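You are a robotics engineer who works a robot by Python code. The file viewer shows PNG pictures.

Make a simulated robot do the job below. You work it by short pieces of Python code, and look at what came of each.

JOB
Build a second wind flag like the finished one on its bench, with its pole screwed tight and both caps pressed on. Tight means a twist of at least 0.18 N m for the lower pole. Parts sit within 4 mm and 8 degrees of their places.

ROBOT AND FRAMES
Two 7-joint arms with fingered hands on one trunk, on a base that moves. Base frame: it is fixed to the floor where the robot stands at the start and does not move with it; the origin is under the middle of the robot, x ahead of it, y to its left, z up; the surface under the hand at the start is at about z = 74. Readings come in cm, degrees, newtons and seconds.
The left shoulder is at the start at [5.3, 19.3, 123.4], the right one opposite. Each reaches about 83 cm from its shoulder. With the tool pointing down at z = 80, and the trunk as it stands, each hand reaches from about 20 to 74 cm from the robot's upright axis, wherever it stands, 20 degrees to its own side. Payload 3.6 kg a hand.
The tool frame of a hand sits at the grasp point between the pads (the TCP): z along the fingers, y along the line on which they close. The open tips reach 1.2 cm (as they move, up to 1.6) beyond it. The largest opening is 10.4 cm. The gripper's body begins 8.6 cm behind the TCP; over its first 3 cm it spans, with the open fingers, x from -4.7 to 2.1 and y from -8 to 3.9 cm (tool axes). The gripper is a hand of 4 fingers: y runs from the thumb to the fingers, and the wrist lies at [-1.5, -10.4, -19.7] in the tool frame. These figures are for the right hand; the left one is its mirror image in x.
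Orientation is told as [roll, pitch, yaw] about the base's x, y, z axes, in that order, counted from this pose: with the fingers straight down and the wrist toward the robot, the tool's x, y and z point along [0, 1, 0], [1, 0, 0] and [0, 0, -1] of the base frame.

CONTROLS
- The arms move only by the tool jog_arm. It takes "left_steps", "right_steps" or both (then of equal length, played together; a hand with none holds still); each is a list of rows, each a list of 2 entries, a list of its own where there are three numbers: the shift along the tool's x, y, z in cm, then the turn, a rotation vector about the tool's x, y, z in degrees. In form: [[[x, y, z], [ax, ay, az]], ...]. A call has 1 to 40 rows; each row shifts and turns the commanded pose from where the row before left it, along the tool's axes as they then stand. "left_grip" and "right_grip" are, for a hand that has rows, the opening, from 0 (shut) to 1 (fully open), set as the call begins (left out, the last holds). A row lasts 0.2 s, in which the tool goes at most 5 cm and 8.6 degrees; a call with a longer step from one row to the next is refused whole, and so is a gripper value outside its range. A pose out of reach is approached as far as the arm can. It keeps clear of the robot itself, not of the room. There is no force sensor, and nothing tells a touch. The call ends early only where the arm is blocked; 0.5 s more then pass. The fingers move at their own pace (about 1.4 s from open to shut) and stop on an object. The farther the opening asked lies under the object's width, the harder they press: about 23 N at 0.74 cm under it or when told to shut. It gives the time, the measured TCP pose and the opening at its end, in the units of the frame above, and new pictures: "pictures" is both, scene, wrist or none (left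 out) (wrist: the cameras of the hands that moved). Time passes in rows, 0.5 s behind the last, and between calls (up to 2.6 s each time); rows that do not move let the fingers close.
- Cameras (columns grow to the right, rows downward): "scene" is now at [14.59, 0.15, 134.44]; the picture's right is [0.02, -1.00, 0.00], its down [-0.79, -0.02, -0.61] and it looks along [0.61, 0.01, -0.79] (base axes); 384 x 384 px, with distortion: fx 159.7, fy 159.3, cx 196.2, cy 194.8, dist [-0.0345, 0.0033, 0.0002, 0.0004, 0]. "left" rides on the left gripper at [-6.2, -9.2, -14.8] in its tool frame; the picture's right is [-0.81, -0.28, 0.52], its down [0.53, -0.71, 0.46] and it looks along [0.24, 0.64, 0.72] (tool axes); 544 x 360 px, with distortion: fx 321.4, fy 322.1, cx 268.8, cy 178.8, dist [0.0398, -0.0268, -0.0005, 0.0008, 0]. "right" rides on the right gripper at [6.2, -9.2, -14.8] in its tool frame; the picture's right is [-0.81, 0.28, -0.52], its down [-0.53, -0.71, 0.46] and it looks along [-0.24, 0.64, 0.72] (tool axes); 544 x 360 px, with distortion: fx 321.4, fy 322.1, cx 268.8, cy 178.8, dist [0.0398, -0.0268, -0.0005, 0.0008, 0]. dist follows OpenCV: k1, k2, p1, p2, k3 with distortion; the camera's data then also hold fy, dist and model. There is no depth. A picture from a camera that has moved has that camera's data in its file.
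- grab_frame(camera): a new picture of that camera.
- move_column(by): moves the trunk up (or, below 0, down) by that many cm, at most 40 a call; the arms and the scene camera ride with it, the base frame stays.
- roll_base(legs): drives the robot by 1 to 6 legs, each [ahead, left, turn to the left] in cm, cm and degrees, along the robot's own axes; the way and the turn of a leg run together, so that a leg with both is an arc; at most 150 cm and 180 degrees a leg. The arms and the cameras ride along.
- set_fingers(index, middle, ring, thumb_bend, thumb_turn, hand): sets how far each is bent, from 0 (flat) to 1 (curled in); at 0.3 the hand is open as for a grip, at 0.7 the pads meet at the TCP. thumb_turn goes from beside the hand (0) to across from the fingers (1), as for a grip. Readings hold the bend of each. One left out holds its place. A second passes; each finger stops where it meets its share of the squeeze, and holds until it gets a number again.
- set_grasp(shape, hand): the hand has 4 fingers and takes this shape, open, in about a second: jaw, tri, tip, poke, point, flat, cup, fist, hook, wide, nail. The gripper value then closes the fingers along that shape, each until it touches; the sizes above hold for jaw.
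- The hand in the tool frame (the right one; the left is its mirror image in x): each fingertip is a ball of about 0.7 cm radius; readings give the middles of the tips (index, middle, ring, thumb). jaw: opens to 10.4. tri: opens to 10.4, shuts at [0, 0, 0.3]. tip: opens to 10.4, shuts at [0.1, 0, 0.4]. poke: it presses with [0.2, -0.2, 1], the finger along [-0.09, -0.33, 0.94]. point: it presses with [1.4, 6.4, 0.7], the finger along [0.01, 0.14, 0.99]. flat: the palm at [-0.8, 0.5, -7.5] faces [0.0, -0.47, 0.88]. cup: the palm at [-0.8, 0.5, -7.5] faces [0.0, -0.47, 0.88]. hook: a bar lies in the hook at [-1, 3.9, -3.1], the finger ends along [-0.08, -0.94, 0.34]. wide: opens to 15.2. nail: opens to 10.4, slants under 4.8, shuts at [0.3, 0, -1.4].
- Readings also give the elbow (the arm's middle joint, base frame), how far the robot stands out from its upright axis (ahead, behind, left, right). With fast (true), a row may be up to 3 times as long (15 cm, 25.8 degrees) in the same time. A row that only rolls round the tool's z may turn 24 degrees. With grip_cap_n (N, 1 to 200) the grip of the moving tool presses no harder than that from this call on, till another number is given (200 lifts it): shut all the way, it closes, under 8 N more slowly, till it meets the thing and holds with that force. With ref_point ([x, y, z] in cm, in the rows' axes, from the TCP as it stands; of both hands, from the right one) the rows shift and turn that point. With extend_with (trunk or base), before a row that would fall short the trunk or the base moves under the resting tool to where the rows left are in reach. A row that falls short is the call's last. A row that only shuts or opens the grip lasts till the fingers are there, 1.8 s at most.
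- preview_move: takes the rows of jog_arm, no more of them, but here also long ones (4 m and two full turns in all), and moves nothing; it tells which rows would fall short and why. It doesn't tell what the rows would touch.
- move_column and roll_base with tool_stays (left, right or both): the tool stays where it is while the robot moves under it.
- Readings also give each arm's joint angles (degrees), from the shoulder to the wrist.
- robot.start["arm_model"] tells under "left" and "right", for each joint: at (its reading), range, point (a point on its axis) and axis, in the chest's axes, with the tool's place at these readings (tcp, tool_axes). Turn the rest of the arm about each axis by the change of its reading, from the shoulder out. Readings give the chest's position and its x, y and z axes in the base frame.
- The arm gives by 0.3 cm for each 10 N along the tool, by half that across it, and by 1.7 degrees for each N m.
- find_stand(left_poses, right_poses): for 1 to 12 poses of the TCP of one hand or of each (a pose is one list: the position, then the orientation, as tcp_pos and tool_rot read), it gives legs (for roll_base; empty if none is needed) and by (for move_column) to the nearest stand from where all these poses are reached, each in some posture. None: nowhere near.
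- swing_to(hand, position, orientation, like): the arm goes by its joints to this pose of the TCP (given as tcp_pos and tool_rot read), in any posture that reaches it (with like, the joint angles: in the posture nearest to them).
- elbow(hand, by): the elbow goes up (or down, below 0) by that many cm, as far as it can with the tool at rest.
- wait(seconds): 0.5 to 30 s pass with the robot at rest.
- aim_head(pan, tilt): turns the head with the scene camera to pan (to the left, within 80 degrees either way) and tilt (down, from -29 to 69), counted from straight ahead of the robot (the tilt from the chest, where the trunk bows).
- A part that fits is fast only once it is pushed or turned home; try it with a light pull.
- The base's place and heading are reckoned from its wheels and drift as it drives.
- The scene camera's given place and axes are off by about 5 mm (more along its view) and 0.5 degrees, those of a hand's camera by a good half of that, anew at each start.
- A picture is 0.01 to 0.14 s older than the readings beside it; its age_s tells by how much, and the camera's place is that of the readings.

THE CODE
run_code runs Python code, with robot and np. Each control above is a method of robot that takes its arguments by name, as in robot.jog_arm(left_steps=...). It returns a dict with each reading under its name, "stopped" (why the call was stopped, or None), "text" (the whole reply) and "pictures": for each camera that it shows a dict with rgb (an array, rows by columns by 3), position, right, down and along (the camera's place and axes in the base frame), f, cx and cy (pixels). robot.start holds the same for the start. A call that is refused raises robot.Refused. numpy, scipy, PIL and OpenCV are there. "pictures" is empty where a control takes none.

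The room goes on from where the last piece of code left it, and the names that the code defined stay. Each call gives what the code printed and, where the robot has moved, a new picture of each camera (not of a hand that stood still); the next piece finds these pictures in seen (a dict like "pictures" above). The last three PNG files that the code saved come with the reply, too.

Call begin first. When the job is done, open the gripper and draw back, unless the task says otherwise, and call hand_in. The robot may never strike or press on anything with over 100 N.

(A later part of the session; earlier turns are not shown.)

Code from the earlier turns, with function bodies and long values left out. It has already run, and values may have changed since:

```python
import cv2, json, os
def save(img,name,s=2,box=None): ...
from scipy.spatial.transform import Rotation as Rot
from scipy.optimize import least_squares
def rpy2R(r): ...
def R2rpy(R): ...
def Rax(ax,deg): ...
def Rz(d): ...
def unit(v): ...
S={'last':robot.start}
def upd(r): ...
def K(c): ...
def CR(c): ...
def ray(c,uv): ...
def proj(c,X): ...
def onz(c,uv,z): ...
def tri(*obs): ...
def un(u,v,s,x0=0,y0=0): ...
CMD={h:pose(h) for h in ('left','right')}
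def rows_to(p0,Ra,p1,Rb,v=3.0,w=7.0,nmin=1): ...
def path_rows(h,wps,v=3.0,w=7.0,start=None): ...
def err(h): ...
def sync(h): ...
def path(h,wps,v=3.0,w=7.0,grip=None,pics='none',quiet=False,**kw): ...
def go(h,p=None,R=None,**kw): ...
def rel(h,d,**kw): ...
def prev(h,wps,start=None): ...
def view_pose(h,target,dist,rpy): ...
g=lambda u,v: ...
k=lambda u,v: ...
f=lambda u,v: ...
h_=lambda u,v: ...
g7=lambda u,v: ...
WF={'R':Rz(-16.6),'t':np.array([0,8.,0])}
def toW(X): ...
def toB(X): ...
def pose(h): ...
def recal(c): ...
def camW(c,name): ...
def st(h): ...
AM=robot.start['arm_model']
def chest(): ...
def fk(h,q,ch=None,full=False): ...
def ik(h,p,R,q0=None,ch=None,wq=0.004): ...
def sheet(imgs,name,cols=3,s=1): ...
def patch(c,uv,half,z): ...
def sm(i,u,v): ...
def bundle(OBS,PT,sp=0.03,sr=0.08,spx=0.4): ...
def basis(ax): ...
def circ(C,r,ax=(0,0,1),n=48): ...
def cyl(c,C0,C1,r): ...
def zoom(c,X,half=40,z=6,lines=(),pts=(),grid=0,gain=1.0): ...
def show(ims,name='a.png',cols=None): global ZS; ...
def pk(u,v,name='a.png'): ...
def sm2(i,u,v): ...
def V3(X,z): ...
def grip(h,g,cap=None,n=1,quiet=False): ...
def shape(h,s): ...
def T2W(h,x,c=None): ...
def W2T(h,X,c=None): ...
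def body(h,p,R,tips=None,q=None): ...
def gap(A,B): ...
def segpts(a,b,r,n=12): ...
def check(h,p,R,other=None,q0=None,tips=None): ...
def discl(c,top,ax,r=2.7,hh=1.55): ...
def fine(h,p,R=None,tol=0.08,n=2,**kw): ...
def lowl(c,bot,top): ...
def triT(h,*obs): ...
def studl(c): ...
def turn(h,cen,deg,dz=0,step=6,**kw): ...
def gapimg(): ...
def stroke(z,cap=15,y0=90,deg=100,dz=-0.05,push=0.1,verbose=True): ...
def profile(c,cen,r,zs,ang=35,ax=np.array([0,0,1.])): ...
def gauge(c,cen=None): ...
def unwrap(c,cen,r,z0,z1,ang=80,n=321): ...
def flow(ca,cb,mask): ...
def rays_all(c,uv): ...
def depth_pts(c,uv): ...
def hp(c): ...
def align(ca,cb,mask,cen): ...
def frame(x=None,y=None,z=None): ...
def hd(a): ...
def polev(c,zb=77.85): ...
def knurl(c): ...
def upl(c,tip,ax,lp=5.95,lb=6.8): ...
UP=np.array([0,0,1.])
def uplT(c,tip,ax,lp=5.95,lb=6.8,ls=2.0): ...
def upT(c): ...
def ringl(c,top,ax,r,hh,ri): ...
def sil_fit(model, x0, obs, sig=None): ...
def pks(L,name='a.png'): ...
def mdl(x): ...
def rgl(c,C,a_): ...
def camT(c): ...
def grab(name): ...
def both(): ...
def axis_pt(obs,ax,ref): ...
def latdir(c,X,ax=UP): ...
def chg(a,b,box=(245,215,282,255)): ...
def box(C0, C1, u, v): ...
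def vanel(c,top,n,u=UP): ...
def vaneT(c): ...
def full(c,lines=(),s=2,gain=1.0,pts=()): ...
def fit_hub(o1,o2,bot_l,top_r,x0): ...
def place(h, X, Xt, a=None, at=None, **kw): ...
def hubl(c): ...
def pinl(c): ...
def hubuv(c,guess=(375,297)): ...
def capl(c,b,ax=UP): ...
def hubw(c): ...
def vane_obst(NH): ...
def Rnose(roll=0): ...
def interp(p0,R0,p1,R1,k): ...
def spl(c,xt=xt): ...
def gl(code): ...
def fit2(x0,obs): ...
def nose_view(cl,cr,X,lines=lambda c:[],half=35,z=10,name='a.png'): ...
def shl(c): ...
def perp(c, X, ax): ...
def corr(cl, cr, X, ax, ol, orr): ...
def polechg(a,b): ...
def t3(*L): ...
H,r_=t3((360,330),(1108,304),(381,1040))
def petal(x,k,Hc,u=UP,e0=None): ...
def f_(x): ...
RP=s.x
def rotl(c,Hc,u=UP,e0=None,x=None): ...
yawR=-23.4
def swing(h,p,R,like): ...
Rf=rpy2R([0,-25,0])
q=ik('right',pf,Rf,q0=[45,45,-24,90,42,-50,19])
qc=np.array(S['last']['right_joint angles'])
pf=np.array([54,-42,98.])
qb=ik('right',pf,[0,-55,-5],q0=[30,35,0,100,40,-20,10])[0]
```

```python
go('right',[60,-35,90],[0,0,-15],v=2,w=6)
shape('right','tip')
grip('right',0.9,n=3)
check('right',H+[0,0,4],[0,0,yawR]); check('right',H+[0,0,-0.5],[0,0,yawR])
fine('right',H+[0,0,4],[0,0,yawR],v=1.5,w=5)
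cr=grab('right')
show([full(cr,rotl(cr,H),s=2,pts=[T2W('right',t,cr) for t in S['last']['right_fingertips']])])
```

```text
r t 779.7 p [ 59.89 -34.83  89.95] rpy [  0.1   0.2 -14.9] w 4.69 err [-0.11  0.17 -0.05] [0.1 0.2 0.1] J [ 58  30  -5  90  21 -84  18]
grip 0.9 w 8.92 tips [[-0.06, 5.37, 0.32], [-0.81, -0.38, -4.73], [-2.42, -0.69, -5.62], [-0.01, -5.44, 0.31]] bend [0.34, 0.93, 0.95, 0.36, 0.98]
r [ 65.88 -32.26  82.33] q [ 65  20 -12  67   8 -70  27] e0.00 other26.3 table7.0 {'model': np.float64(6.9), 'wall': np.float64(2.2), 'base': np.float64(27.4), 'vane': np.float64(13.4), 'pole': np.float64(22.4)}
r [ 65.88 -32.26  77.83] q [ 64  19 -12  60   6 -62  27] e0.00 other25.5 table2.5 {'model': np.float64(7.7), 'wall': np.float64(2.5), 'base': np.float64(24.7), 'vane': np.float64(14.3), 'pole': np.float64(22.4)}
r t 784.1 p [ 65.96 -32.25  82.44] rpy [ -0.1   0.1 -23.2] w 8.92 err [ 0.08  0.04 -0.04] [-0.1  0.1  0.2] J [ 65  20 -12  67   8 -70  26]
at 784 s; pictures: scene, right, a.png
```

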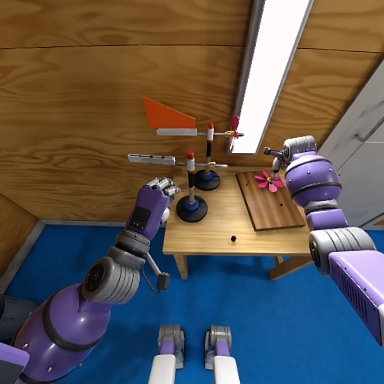

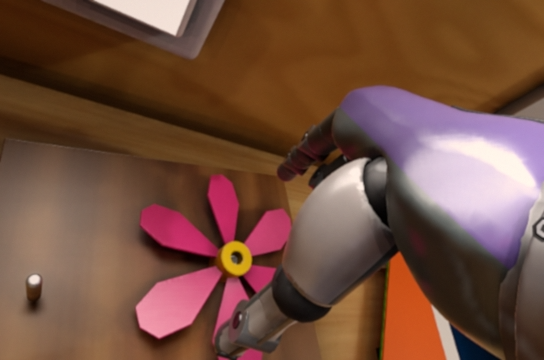

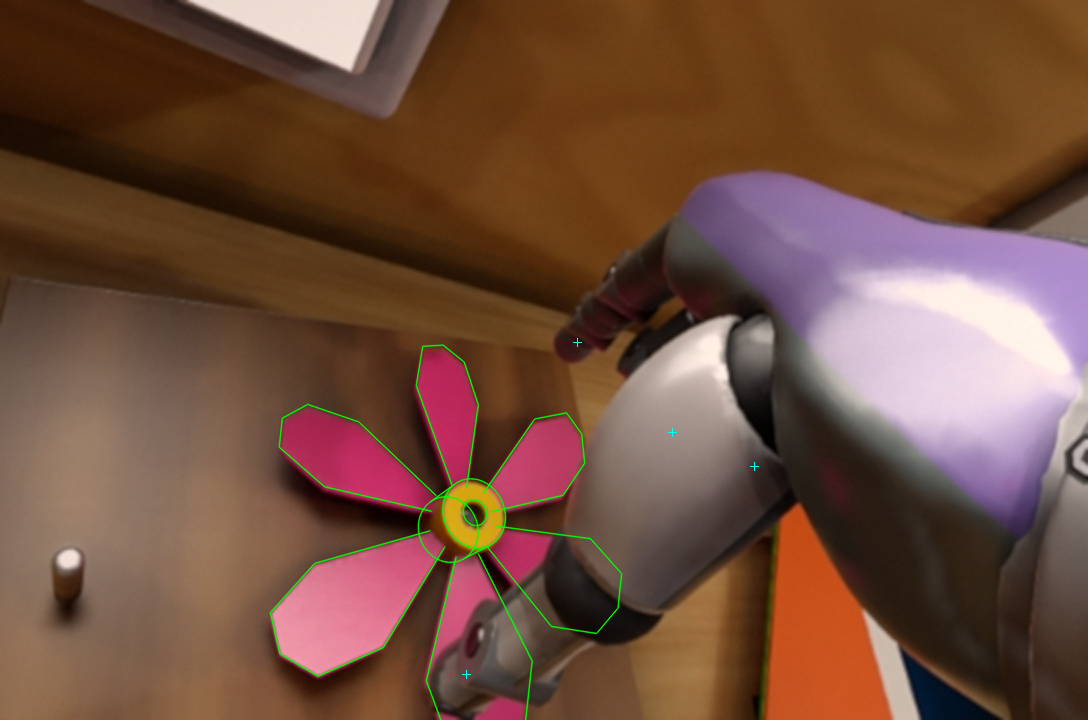

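```python
fine('right',H+[0,0,1.5],v=0.8)
cr=grab('right'); im1=full(cr,rotl(cr,H),s=2)
fine('right',V3(H,77.9),v=0.3)
cr=grab('right'); im2=full(cr,rotl(cr,H),s=2,pts=[T2W('right',t,cr) for t in S['last']['right_fingertips']])
print(S['last']['right_fingertips'])
save(np.vstack([im1[200:,200:900],im2[200:,200:900]]),'a.png',1)
```

```text
r t 786.5 p [ 65.87 -32.27  79.96] rpy [ -0.1   0.1 -23.2] w 8.92 err [-0.07 -0.07  0.08] [-0.1  0.1  0.2] J [ 64  20 -12  64   7 -66  27]
r t 789.3 p [ 65.93 -32.02  77.91] rpy [ -0.1   0.1 -23.2] w 8.92 err [0.03 0.16 0.09] [-0.1  0.1  0.2] J [ 64  19 -12  60   6 -62  27]
[[-0.06, 5.37, 0.32], [-0.81, -0.38, -4.73], [-2.42, -0.69, -5.62], [-0.01, -5.44, 0.31]]
at 789 s; pictures: scene, right, a.png
```

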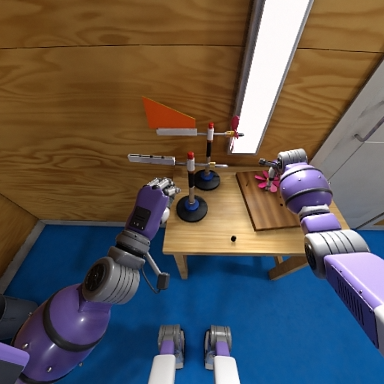

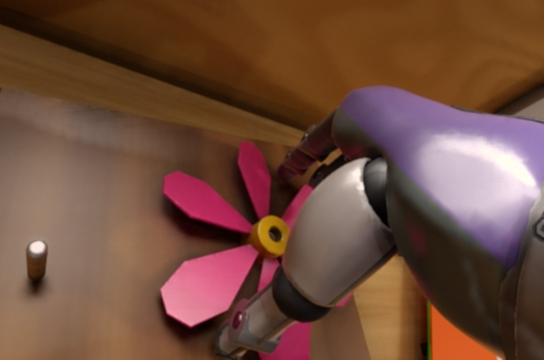

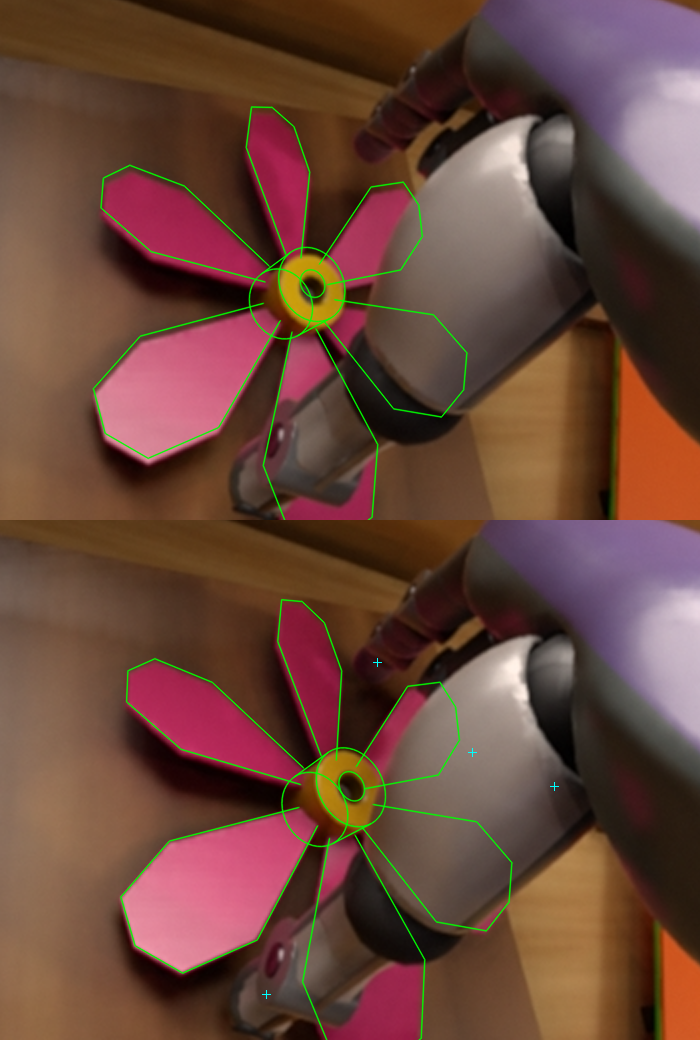

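```python
x=W2T('right',H,cr); print(x)
p,R=pose('right'); d=R@np.array([x[0],x[1],0])*0.7; d[2]=-0.05
rel('right',d,v=0.2)
c0=grab('right')
grip('right',0,cap=5,n=4)
c1=grab('right'); st('right')
save(np.vstack([full(c,rotl(c,H),s=2,pts=[])[200:,200:900] for c in (c0,c1)]),'a.png',1)
```

```text
[-0.17  0.07 -0.43]
r t 789.8 p [ 65.85 -32.34  77.83] rpy [ -0.1   0.2 -23.2] w 8.92 err [-0.05 -0.03  0.06] [-0.   0.2  0.2] J [ 64  19 -12  60   6 -62  27]
grip 0 w 3.69 tips [[-0.09, 2.49, 0.54], [-0.81, -0.38, -4.73], [-2.42, -0.69, -5.62], [-0.04, -3.31, 0.32]] bend [0.55, 0.93, 0.95, 0.52, 1.0]
r t 792.1 p [ 65.85 -32.34  77.85] rpy [ -0.1   0.1 -23.2] w 3.69 err [-0.05 -0.03  0.08] [-0.1  0.1  0.2] J [ 64  19 -12  60   6 -62  27]
at 792 s; pictures: scene, right, a.png
```

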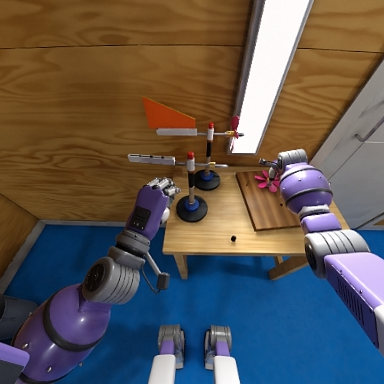

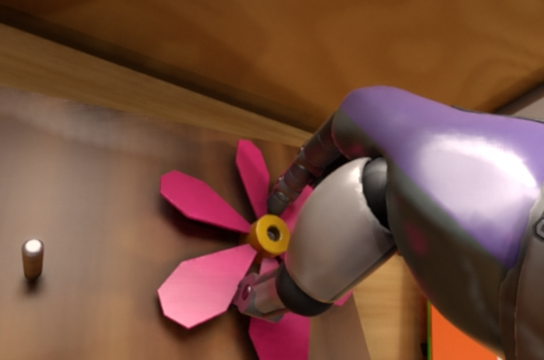

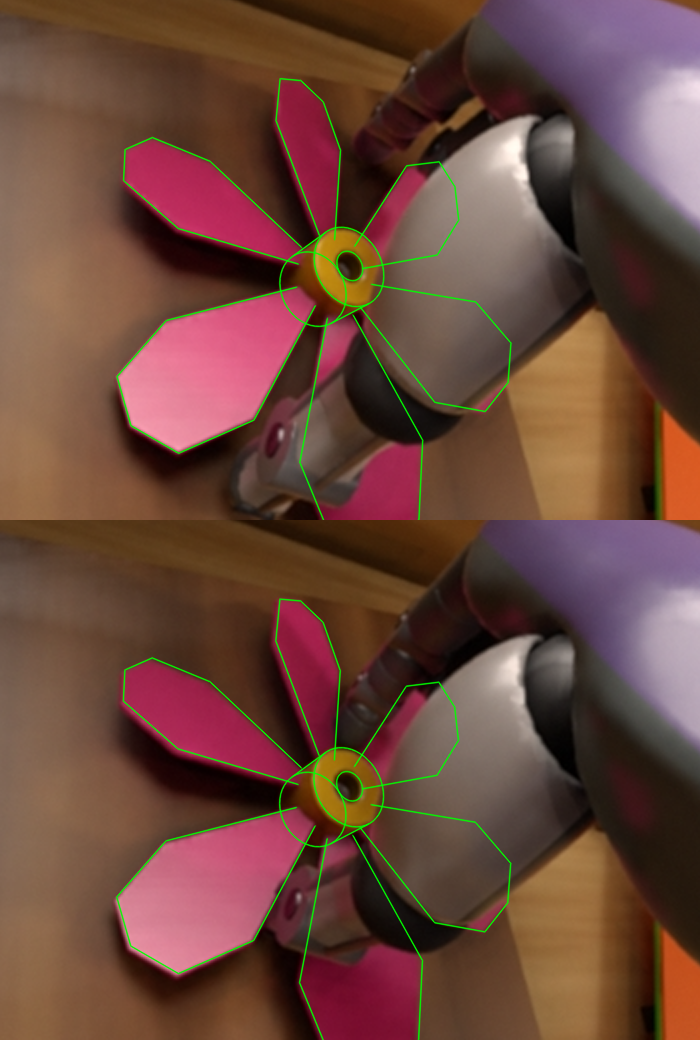

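```python
hT=W2T('right',H,c1); e0T=c1['tcp']['right'][1].T@np.array([1.,0,0]); uTr=c1['tcp']['right'][1].T@UP
def rotH(c): 
    p,R=c['tcp']['right']; return rotl(c,p+R@hT,R@uTr,R@e0T)
ims=[]
for dz in (0.5,0.7):
    rel('right',[0,0,dz],v=0.2); c=grab('right'); print(S['last']['right_fingertips'],chg(c1,c,(250,215,285,255)))
    ims.append(full(c,rotH(c),s=2)[200:,200:900])
save(np.vstack(ims),'a.png',1)
```

```text
r t 793.2 p [ 65.96 -32.61  78.13] rpy [ -0.1   0.1 -23.2] w 1.2 err [ 0.07 -0.3  -0.14] [-0.1  0.1  0.2] J [ 64  19 -12  61   6 -63  27]
[[-0.04, 1.71, 0.65], [-0.81, -0.38, -4.73], [-2.42, -0.69, -5.62], [0.01, -2.91, 0.45]] (9, 9, 0)
r t 794.5 p [ 65.95 -32.43  78.96] rpy [ -0.1   0.3 -23.2] w 0.64 err [ 0.06 -0.12 -0.01] [0.  0.3 0.2] J [ 64  19 -12  62   7 -64  26]
[[0.2, 1.5, 0.69], [-0.81, -0.38, -4.73], [-2.42, -0.69, -5.62], [0.01, -2.16, 0.39]] (9, 9, 0)
at 795 s; pictures: scene, right, a.png
```

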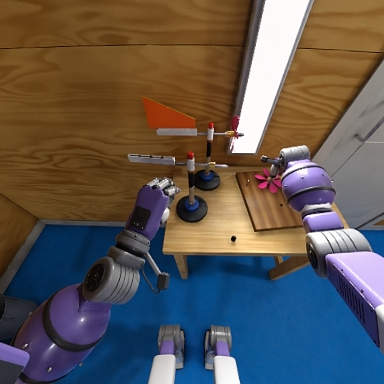

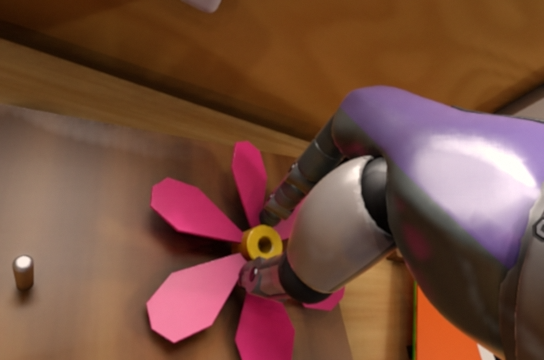

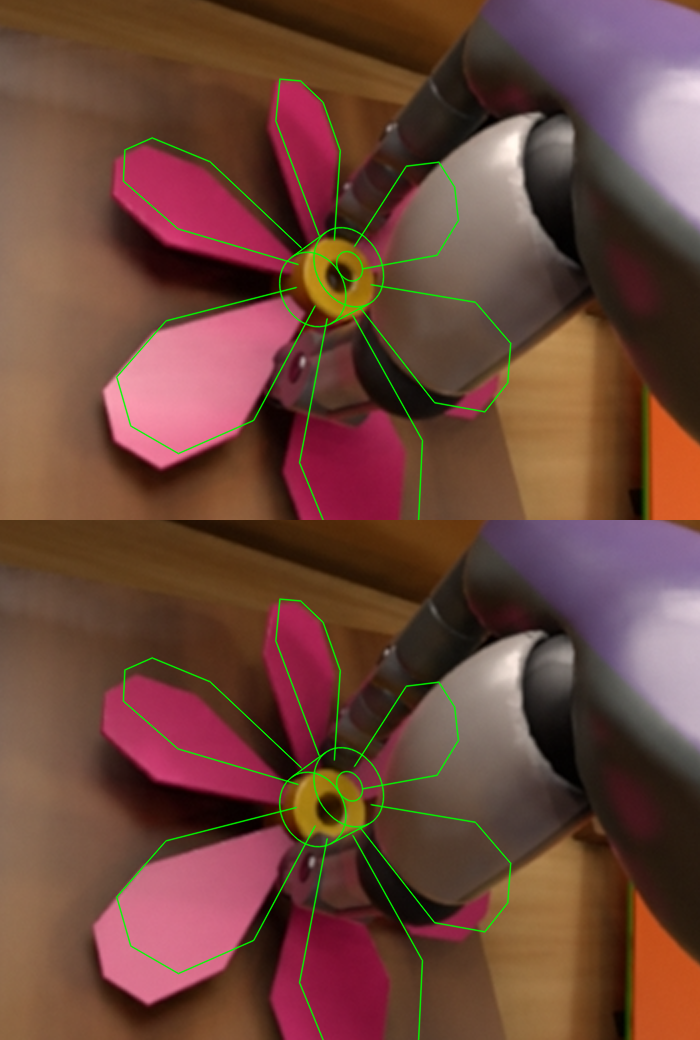

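```python
grip('right',0.36,n=3)
c=grab('right')
show([zoom(c,H-[0,0,0.5],110,4,gain=1.2,lines=rotl(c,H))])
print(W2T('right',H,c))
```

```text
grip 0.36 w 3.73 tips [[-0.01, 2.58, 0.36], [-0.81, -0.38, -4.73], [-2.42, -0.69, -5.62], [0.0, -2.7, 0.38]] bend [0.55, 0.93, 0.95, 0.54, 1.0]
[ 0.01 -0.17  0.83]
at 796 s; pictures: scene, right, a.png
```

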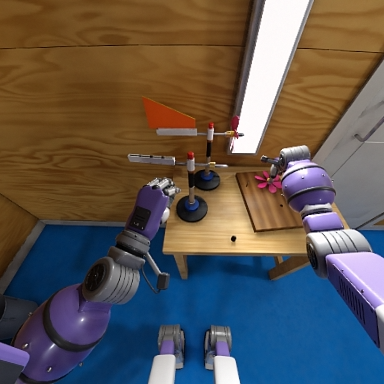

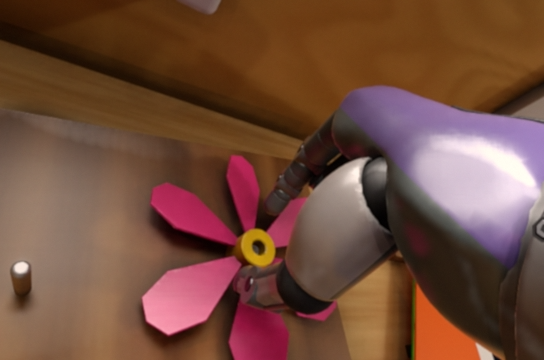

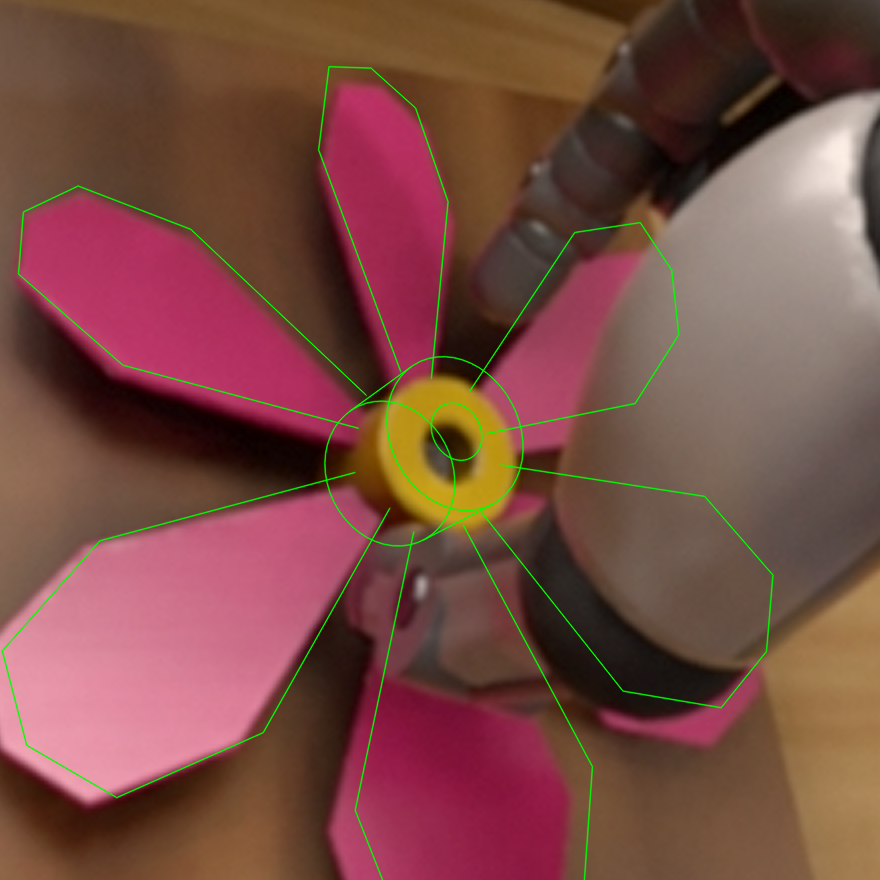

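```python
for cc,uv in ((c0,(33,246)),(c,(21,269))):
    print(onz(cc,np.array(uv,float),78.3))
H2=onz(*pk(449,453),78.33); print(H2,H)
show([zoom(c0,(40,250),30,8),zoom(c,(30,270),30,8),zoom(c0,(430,310),30,8),zoom(c,(420,310),30,8)],cols=4)
```

```text
[ 63.99 -21.79  78.3 ]
[ 63.62 -21.7   78.3 ]
[ 65.54 -32.12  78.33] [ 65.88 -32.26  78.33]
at 796 s; pictures: a.png
```

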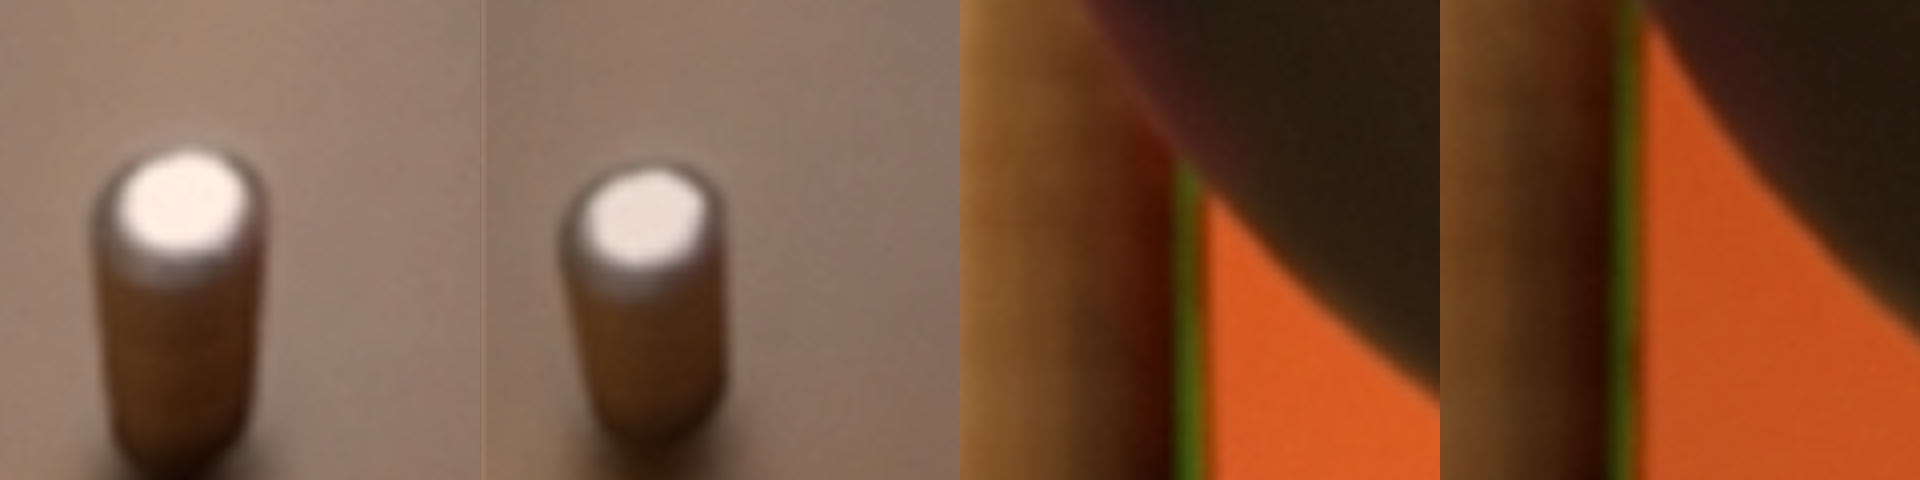

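```python
x=W2T('right',H2,c); print(x)
p,R=pose('right'); d=R@np.array([x[0],x[1]+0.1,0])*0.85; 
rel('right',d,v=0.3)
rel('right',[0,0,-0.6],v=0.2)
c0=grab('right')
grip('right',0,cap=4,n=3)
c1=grab('right'); st('right')
show([zoom(cc,(260,240),90,4,gain=1.3) for cc in (c0,c1)])
```

```text
[ 0.01 -0.54  0.83]
r t 796.7 p [ 65.62 -32.15  79.04] rpy [ -0.1   0.1 -23.2] w 3.71 err [0.06 0.01 0.06] [-0.1  0.1  0.2] J [ 63  19 -12  64   6 -65  27]
r t 797.6 p [ 65.54 -32.18  78.51] rpy [ -0.1   0.1 -23.2] w 3.7 err [-0.02 -0.03  0.13] [-0.1  0.1  0.2] J [ 63  19 -12  62   6 -64  27]
grip 0 w 1.25 tips [[-0.06, 1.38, 0.45], [-0.81, -0.38, -4.73], [-2.42, -0.69, -5.62], [-0.07, -2.0, 0.45]] bend [0.63, 0.93, 0.95, 0.63, 1.0]
r t 798.7 p [ 65.67 -32.24  78.54] rpy [ -0.1   0.1 -23.2] w 1.25 err [ 0.11 -0.09  0.16] [-0.1  0.1  0.2] J [ 63  19 -12  63   6 -64  27]
at 799 s; pictures: scene, right, a.png
```

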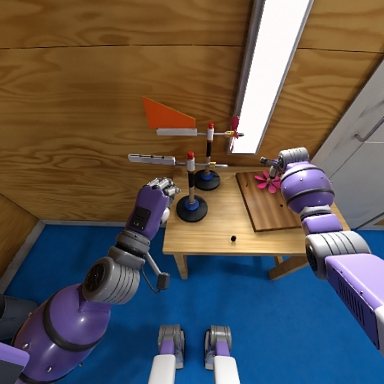

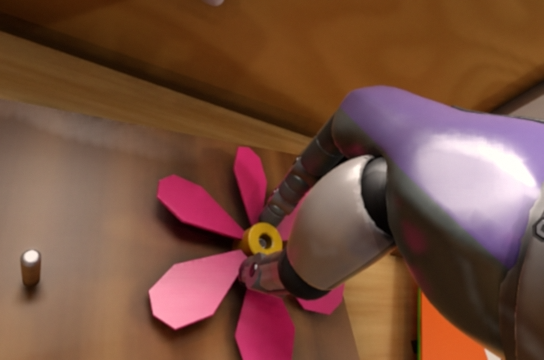

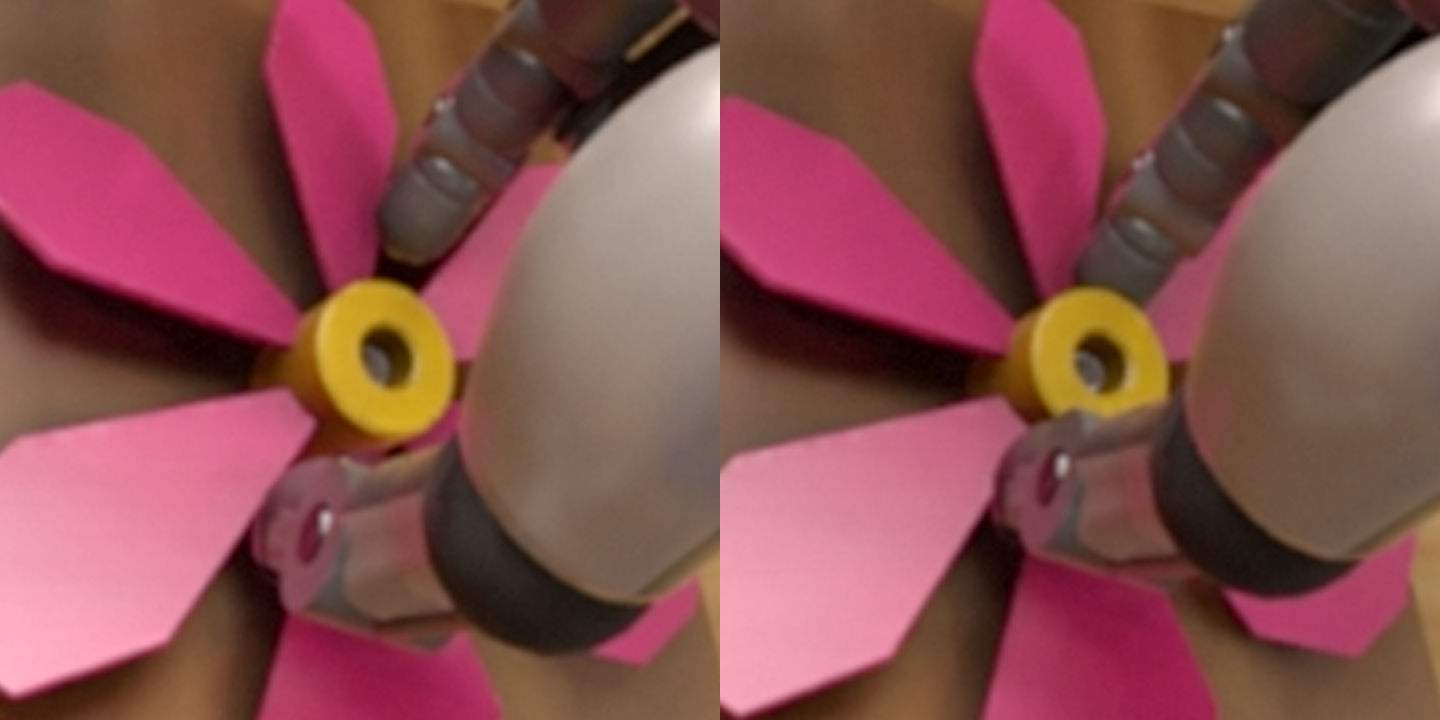

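```python
ims=[zoom(c1,(260,240),90,2.5,gain=1.3)] if False else []
for dz in (0.4,0.5):
    rel('right',[0,0,dz],v=0.15); c=grab('right'); print(S['last']['right_fingertips'],chg(c1,c,(245,222,280,252)),chg(c1,c,(150,250,240,335)))
    ims.append(zoom(c,(260,240),90,4,gain=1.3))
show(ims)
```

```text
r t 799.7 p [ 65.59 -32.21  78.73] rpy [ -0.1   0.2 -23.2] w 1.08 err [ 0.03 -0.05 -0.05] [-0.   0.2  0.2] J [ 63  19 -12  63   6 -65  27]
[[0.03, 1.34, 0.44], [-0.81, -0.32, -5.4], [-2.48, -0.62, -6.27], [-0.1, -1.97, 0.37]] (0.22, -0.14, 0.968) (0.96, -1.32, 0.995)
r t 800.8 p [ 65.59 -32.14  79.3 ] rpy [ -0.1   0.1 -23.2] w 1.07 err [0.03 0.02 0.02] [-0.1  0.1  0.2] J [ 63  19 -12  64   6 -66  27]
[[0.03, 1.34, 0.44], [-0.83, -0.28, -5.53], [-2.42, -0.61, -6.35], [-0.1, -1.97, 0.37]] (0.13, -0.14, 0.955) (1.12, -0.98, 0.992)
at 801 s; pictures: scene, right, a.png
```

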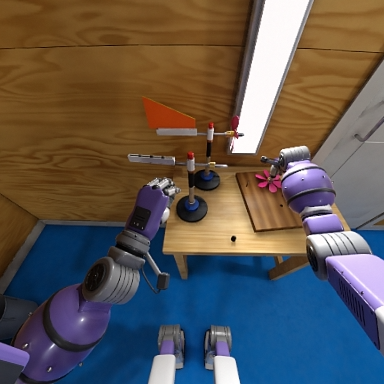

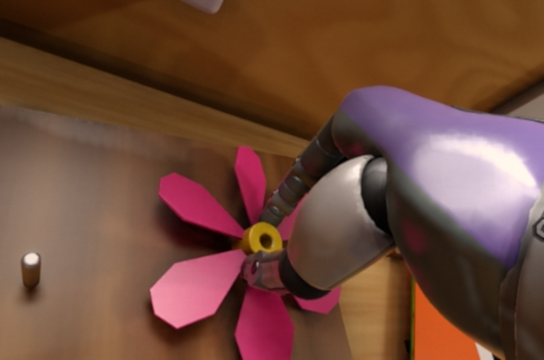

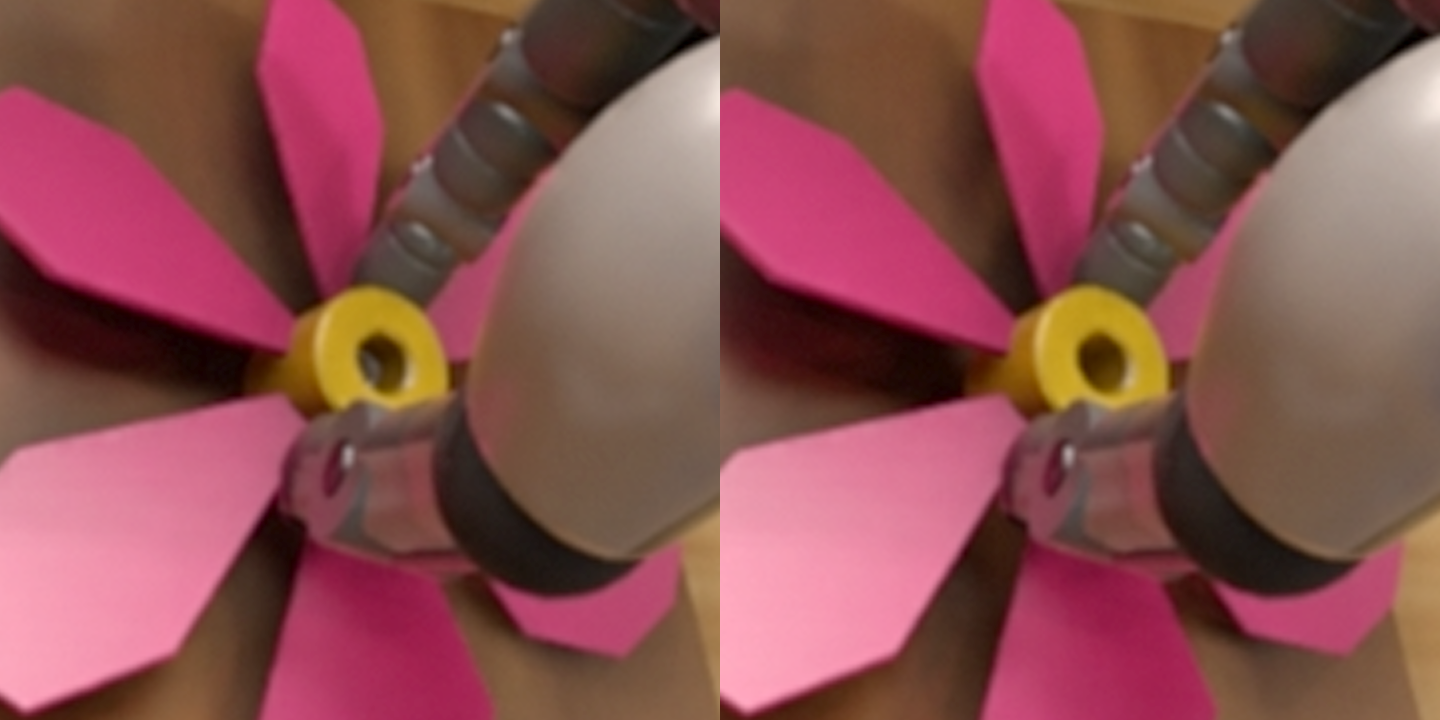

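```python
c1=c
rel('right',[0,0,1.6],v=0.3); upd(robot.wait(seconds=2)); c=grab('right'); print(S['last']['right_fingertips'],chg(c1,c,(245,222,280,252)),chg(c1,c,(150,250,240,335)))
show([zoom(c,(250,245),110,5,gain=1.3)])
```

```text
r t 802.4 p [ 65.66 -32.06  80.94] rpy [ -0.1   0.2 -23.2] w 1.13 err [0.1  0.09 0.06] [-0.   0.2  0.2] J [ 64  20 -11  66   7 -68  26]
[[0.03, 1.34, 0.44], [-0.83, -0.28, -5.53], [-2.42, -0.61, -6.35], [-0.05, -1.92, 0.29]] (-0.46, -0.53, 0.975) (-1.97, -6.27, 0.971)
at 804 s; pictures: scene, right, a.png
```

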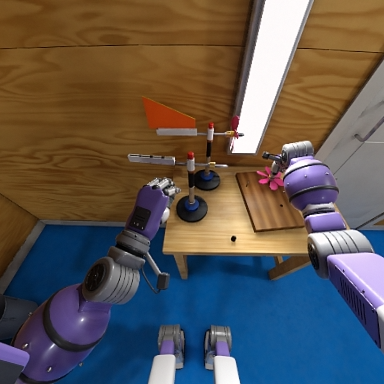

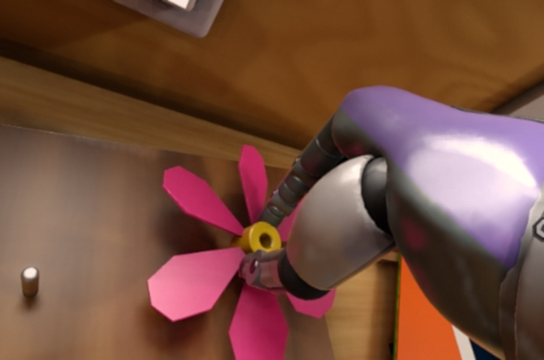

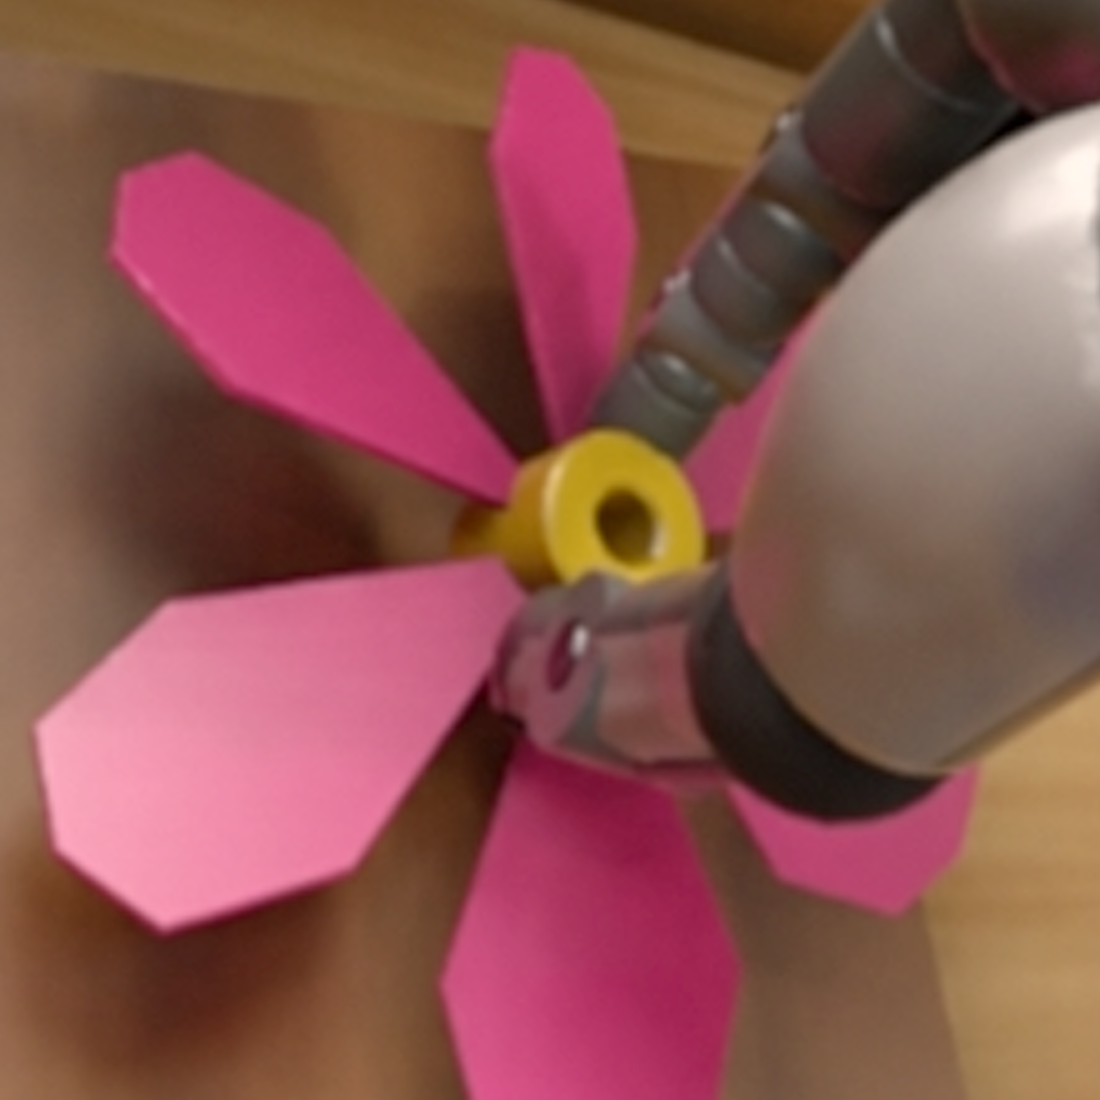

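```python
def fit_rot(c,obs,hubuv,x0=None):
    p,R=c['tcp']['right']
    def mk(x):
        Q=Rot.from_rotvec(np.radians(x[3:])).as_matrix(); return x[:3],Q@np.array([0,0,-1.]),Q@e0T0
    def f(x):
        h_,u_,e_=mk(x)
        r=[proj(c,petal(RP,k,p+R@h_,R@u_,R@e_)[j])-uv for k,j,uv in obs]
        if hubuv is not None: r.append((proj(c,p+R@h_)-hubuv)*2)
        return np.concatenate(r)
    s=least_squares(f,[0,-0.3,0,0,0,0] if x0 is None else x0); print('fit',s.x.round(2),'rms',np.sqrt(np.mean(s.fun**2)).round(2)); return mk(s.x)
e0T0=unit(np.array([e0T[0],e0T[1],0]))
L=[(5,2,165,603),(5,4,35,727),(5,6,55,850),(5,5,163,932),(5,3,355,866),(4,2,327,228),(4,4,193,152),(4,6,122,175),(4,5,110,250),(4,3,228,385),(3,2,636,235),(3,4,612,110),(3,6,566,55),(3,5,517,45),(3,3,490,150),(0,2,442,985),(0,3,742,970),(1,4,897,915),(1,6,960,855),(1,2,780,877)]
hT,uTr,e0T=fit_rot(c,[(k,j,pk(u,v)[1]) for k,j,u,v in L],pk(628,525)[1]); print(hT,uTr)
cRot=c
show([zoom(c,(250,245),110,5,gain=1.3,lines=rotH(c))])
```

```text
fit [-0.1  -0.14  0.45 -1.44  6.28  5.06] rms 0.44
[-0.1  -0.14  0.45] [-0.11 -0.03 -0.99]
at 804 s; pictures: a.png
```

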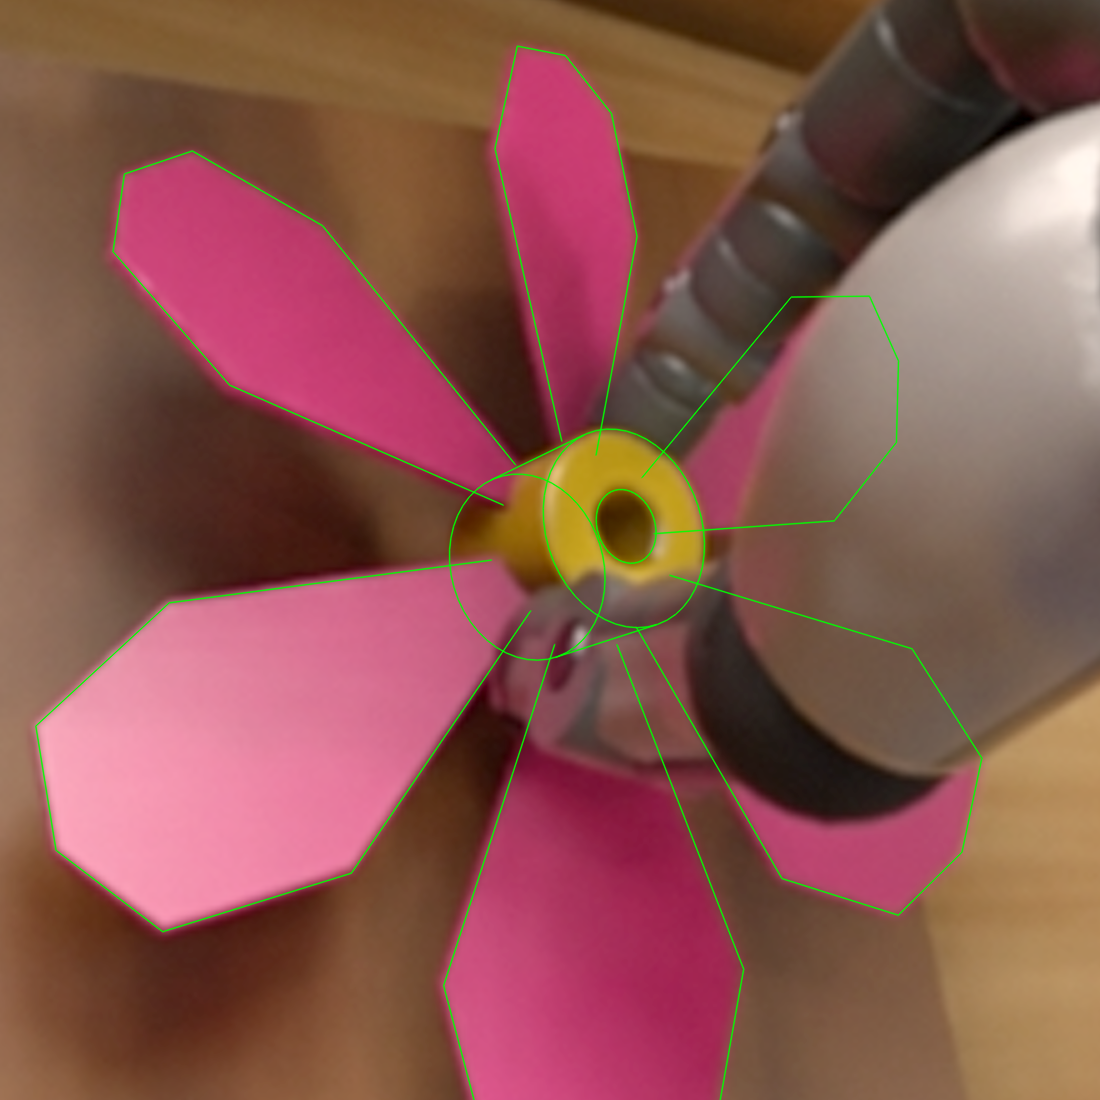

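```python
def rchg(c,ref=None):
    ref=cRot if ref is None else ref
    def m(c):
        a=c['rgb'].astype(float); return np.clip((a[...,0]-a[...,1])/(a[...,0]+10)-0.35,0,.2)*(a[...,2]>a[...,1]*1.05)*1000
    A,B=m(ref).astype(np.float32),m(c).astype(np.float32); out=[]
    for x0,y0,x1,y1 in ((140,250,215,330),(155,160,215,225),(232,138,275,190)):
        w=np.eye(2,3,dtype=np.float32)
        try: cc,w=cv2.findTransformECC(A[y0:y1,x0:x1],B[y0:y1,x0:x1],w,cv2.MOTION_TRANSLATION,(3,60,1e-5),None,5); out.append((round(float(w[0,2]),1),round(float(w[1,2]),1)))
        except Exception: out.append((99,99))
    return out
upd(robot.wait(seconds=4)); c=grab('right'); print(rchg(c),S['last']['right_fingertips'])
rel('right',[0,0,1],v=0.5,quiet=True)
rel('right',[-7,2,0],v=2.5); c=grab('right'); print(rchg(c),S['last']['right_fingertips'])
p_,R_=CMD['right']
go('right',p_+[-3,0,2.5],[0,-35,-10],v=2,w=7); c=grab('right'); print(rchg(c),S['last']['right_fingertips'])
show([zoom(c,(250,245),110,5,gain=1.3,lines=rotH(c))])
```

```text
[(-2.8, -3.5), (1.2, -3.1), (2.2, -0.6)] [[0.03, 1.34, 0.44], [-0.83, -0.28, -5.53], [-2.42, -0.61, -6.35], [0.1, -1.87, 0.36]]
r t 810.3 p [ 58.59 -30.09  81.91] rpy [ -0.1   0.1 -23.2] w 1.01 err [0.04 0.06 0.03] [-0.1  0.1  0.2] J [ 50  22  -9  91   6 -79  30]
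[(1.6, 1.7), (1.0, 0.2), (0.1, -0.7)] [[0.03, 1.34, 0.44], [-0.83, -0.28, -5.53], [-2.42, -0.61, -6.35], [-0.12, -1.89, 0.37]]
r t 812.0 p [ 55.78 -30.3   84.71] rpy [  0.1 -35.1 -10.2] w 1.01 err [ 0.22 -0.14  0.33] [ 0.1 -0.1 -0.1] J [ 22  25  -2 110  -8 -37  35]
[(-1.5, 2.0), (1.0, 0.6), (0.0, -0.1)] [[0.03, 1.34, 0.44], [-0.83, -0.28, -5.53], [-2.42, -0.61, -6.35], [-0.12, -1.89, 0.37]]
at 812 s; pictures: scene, right, a.png
```

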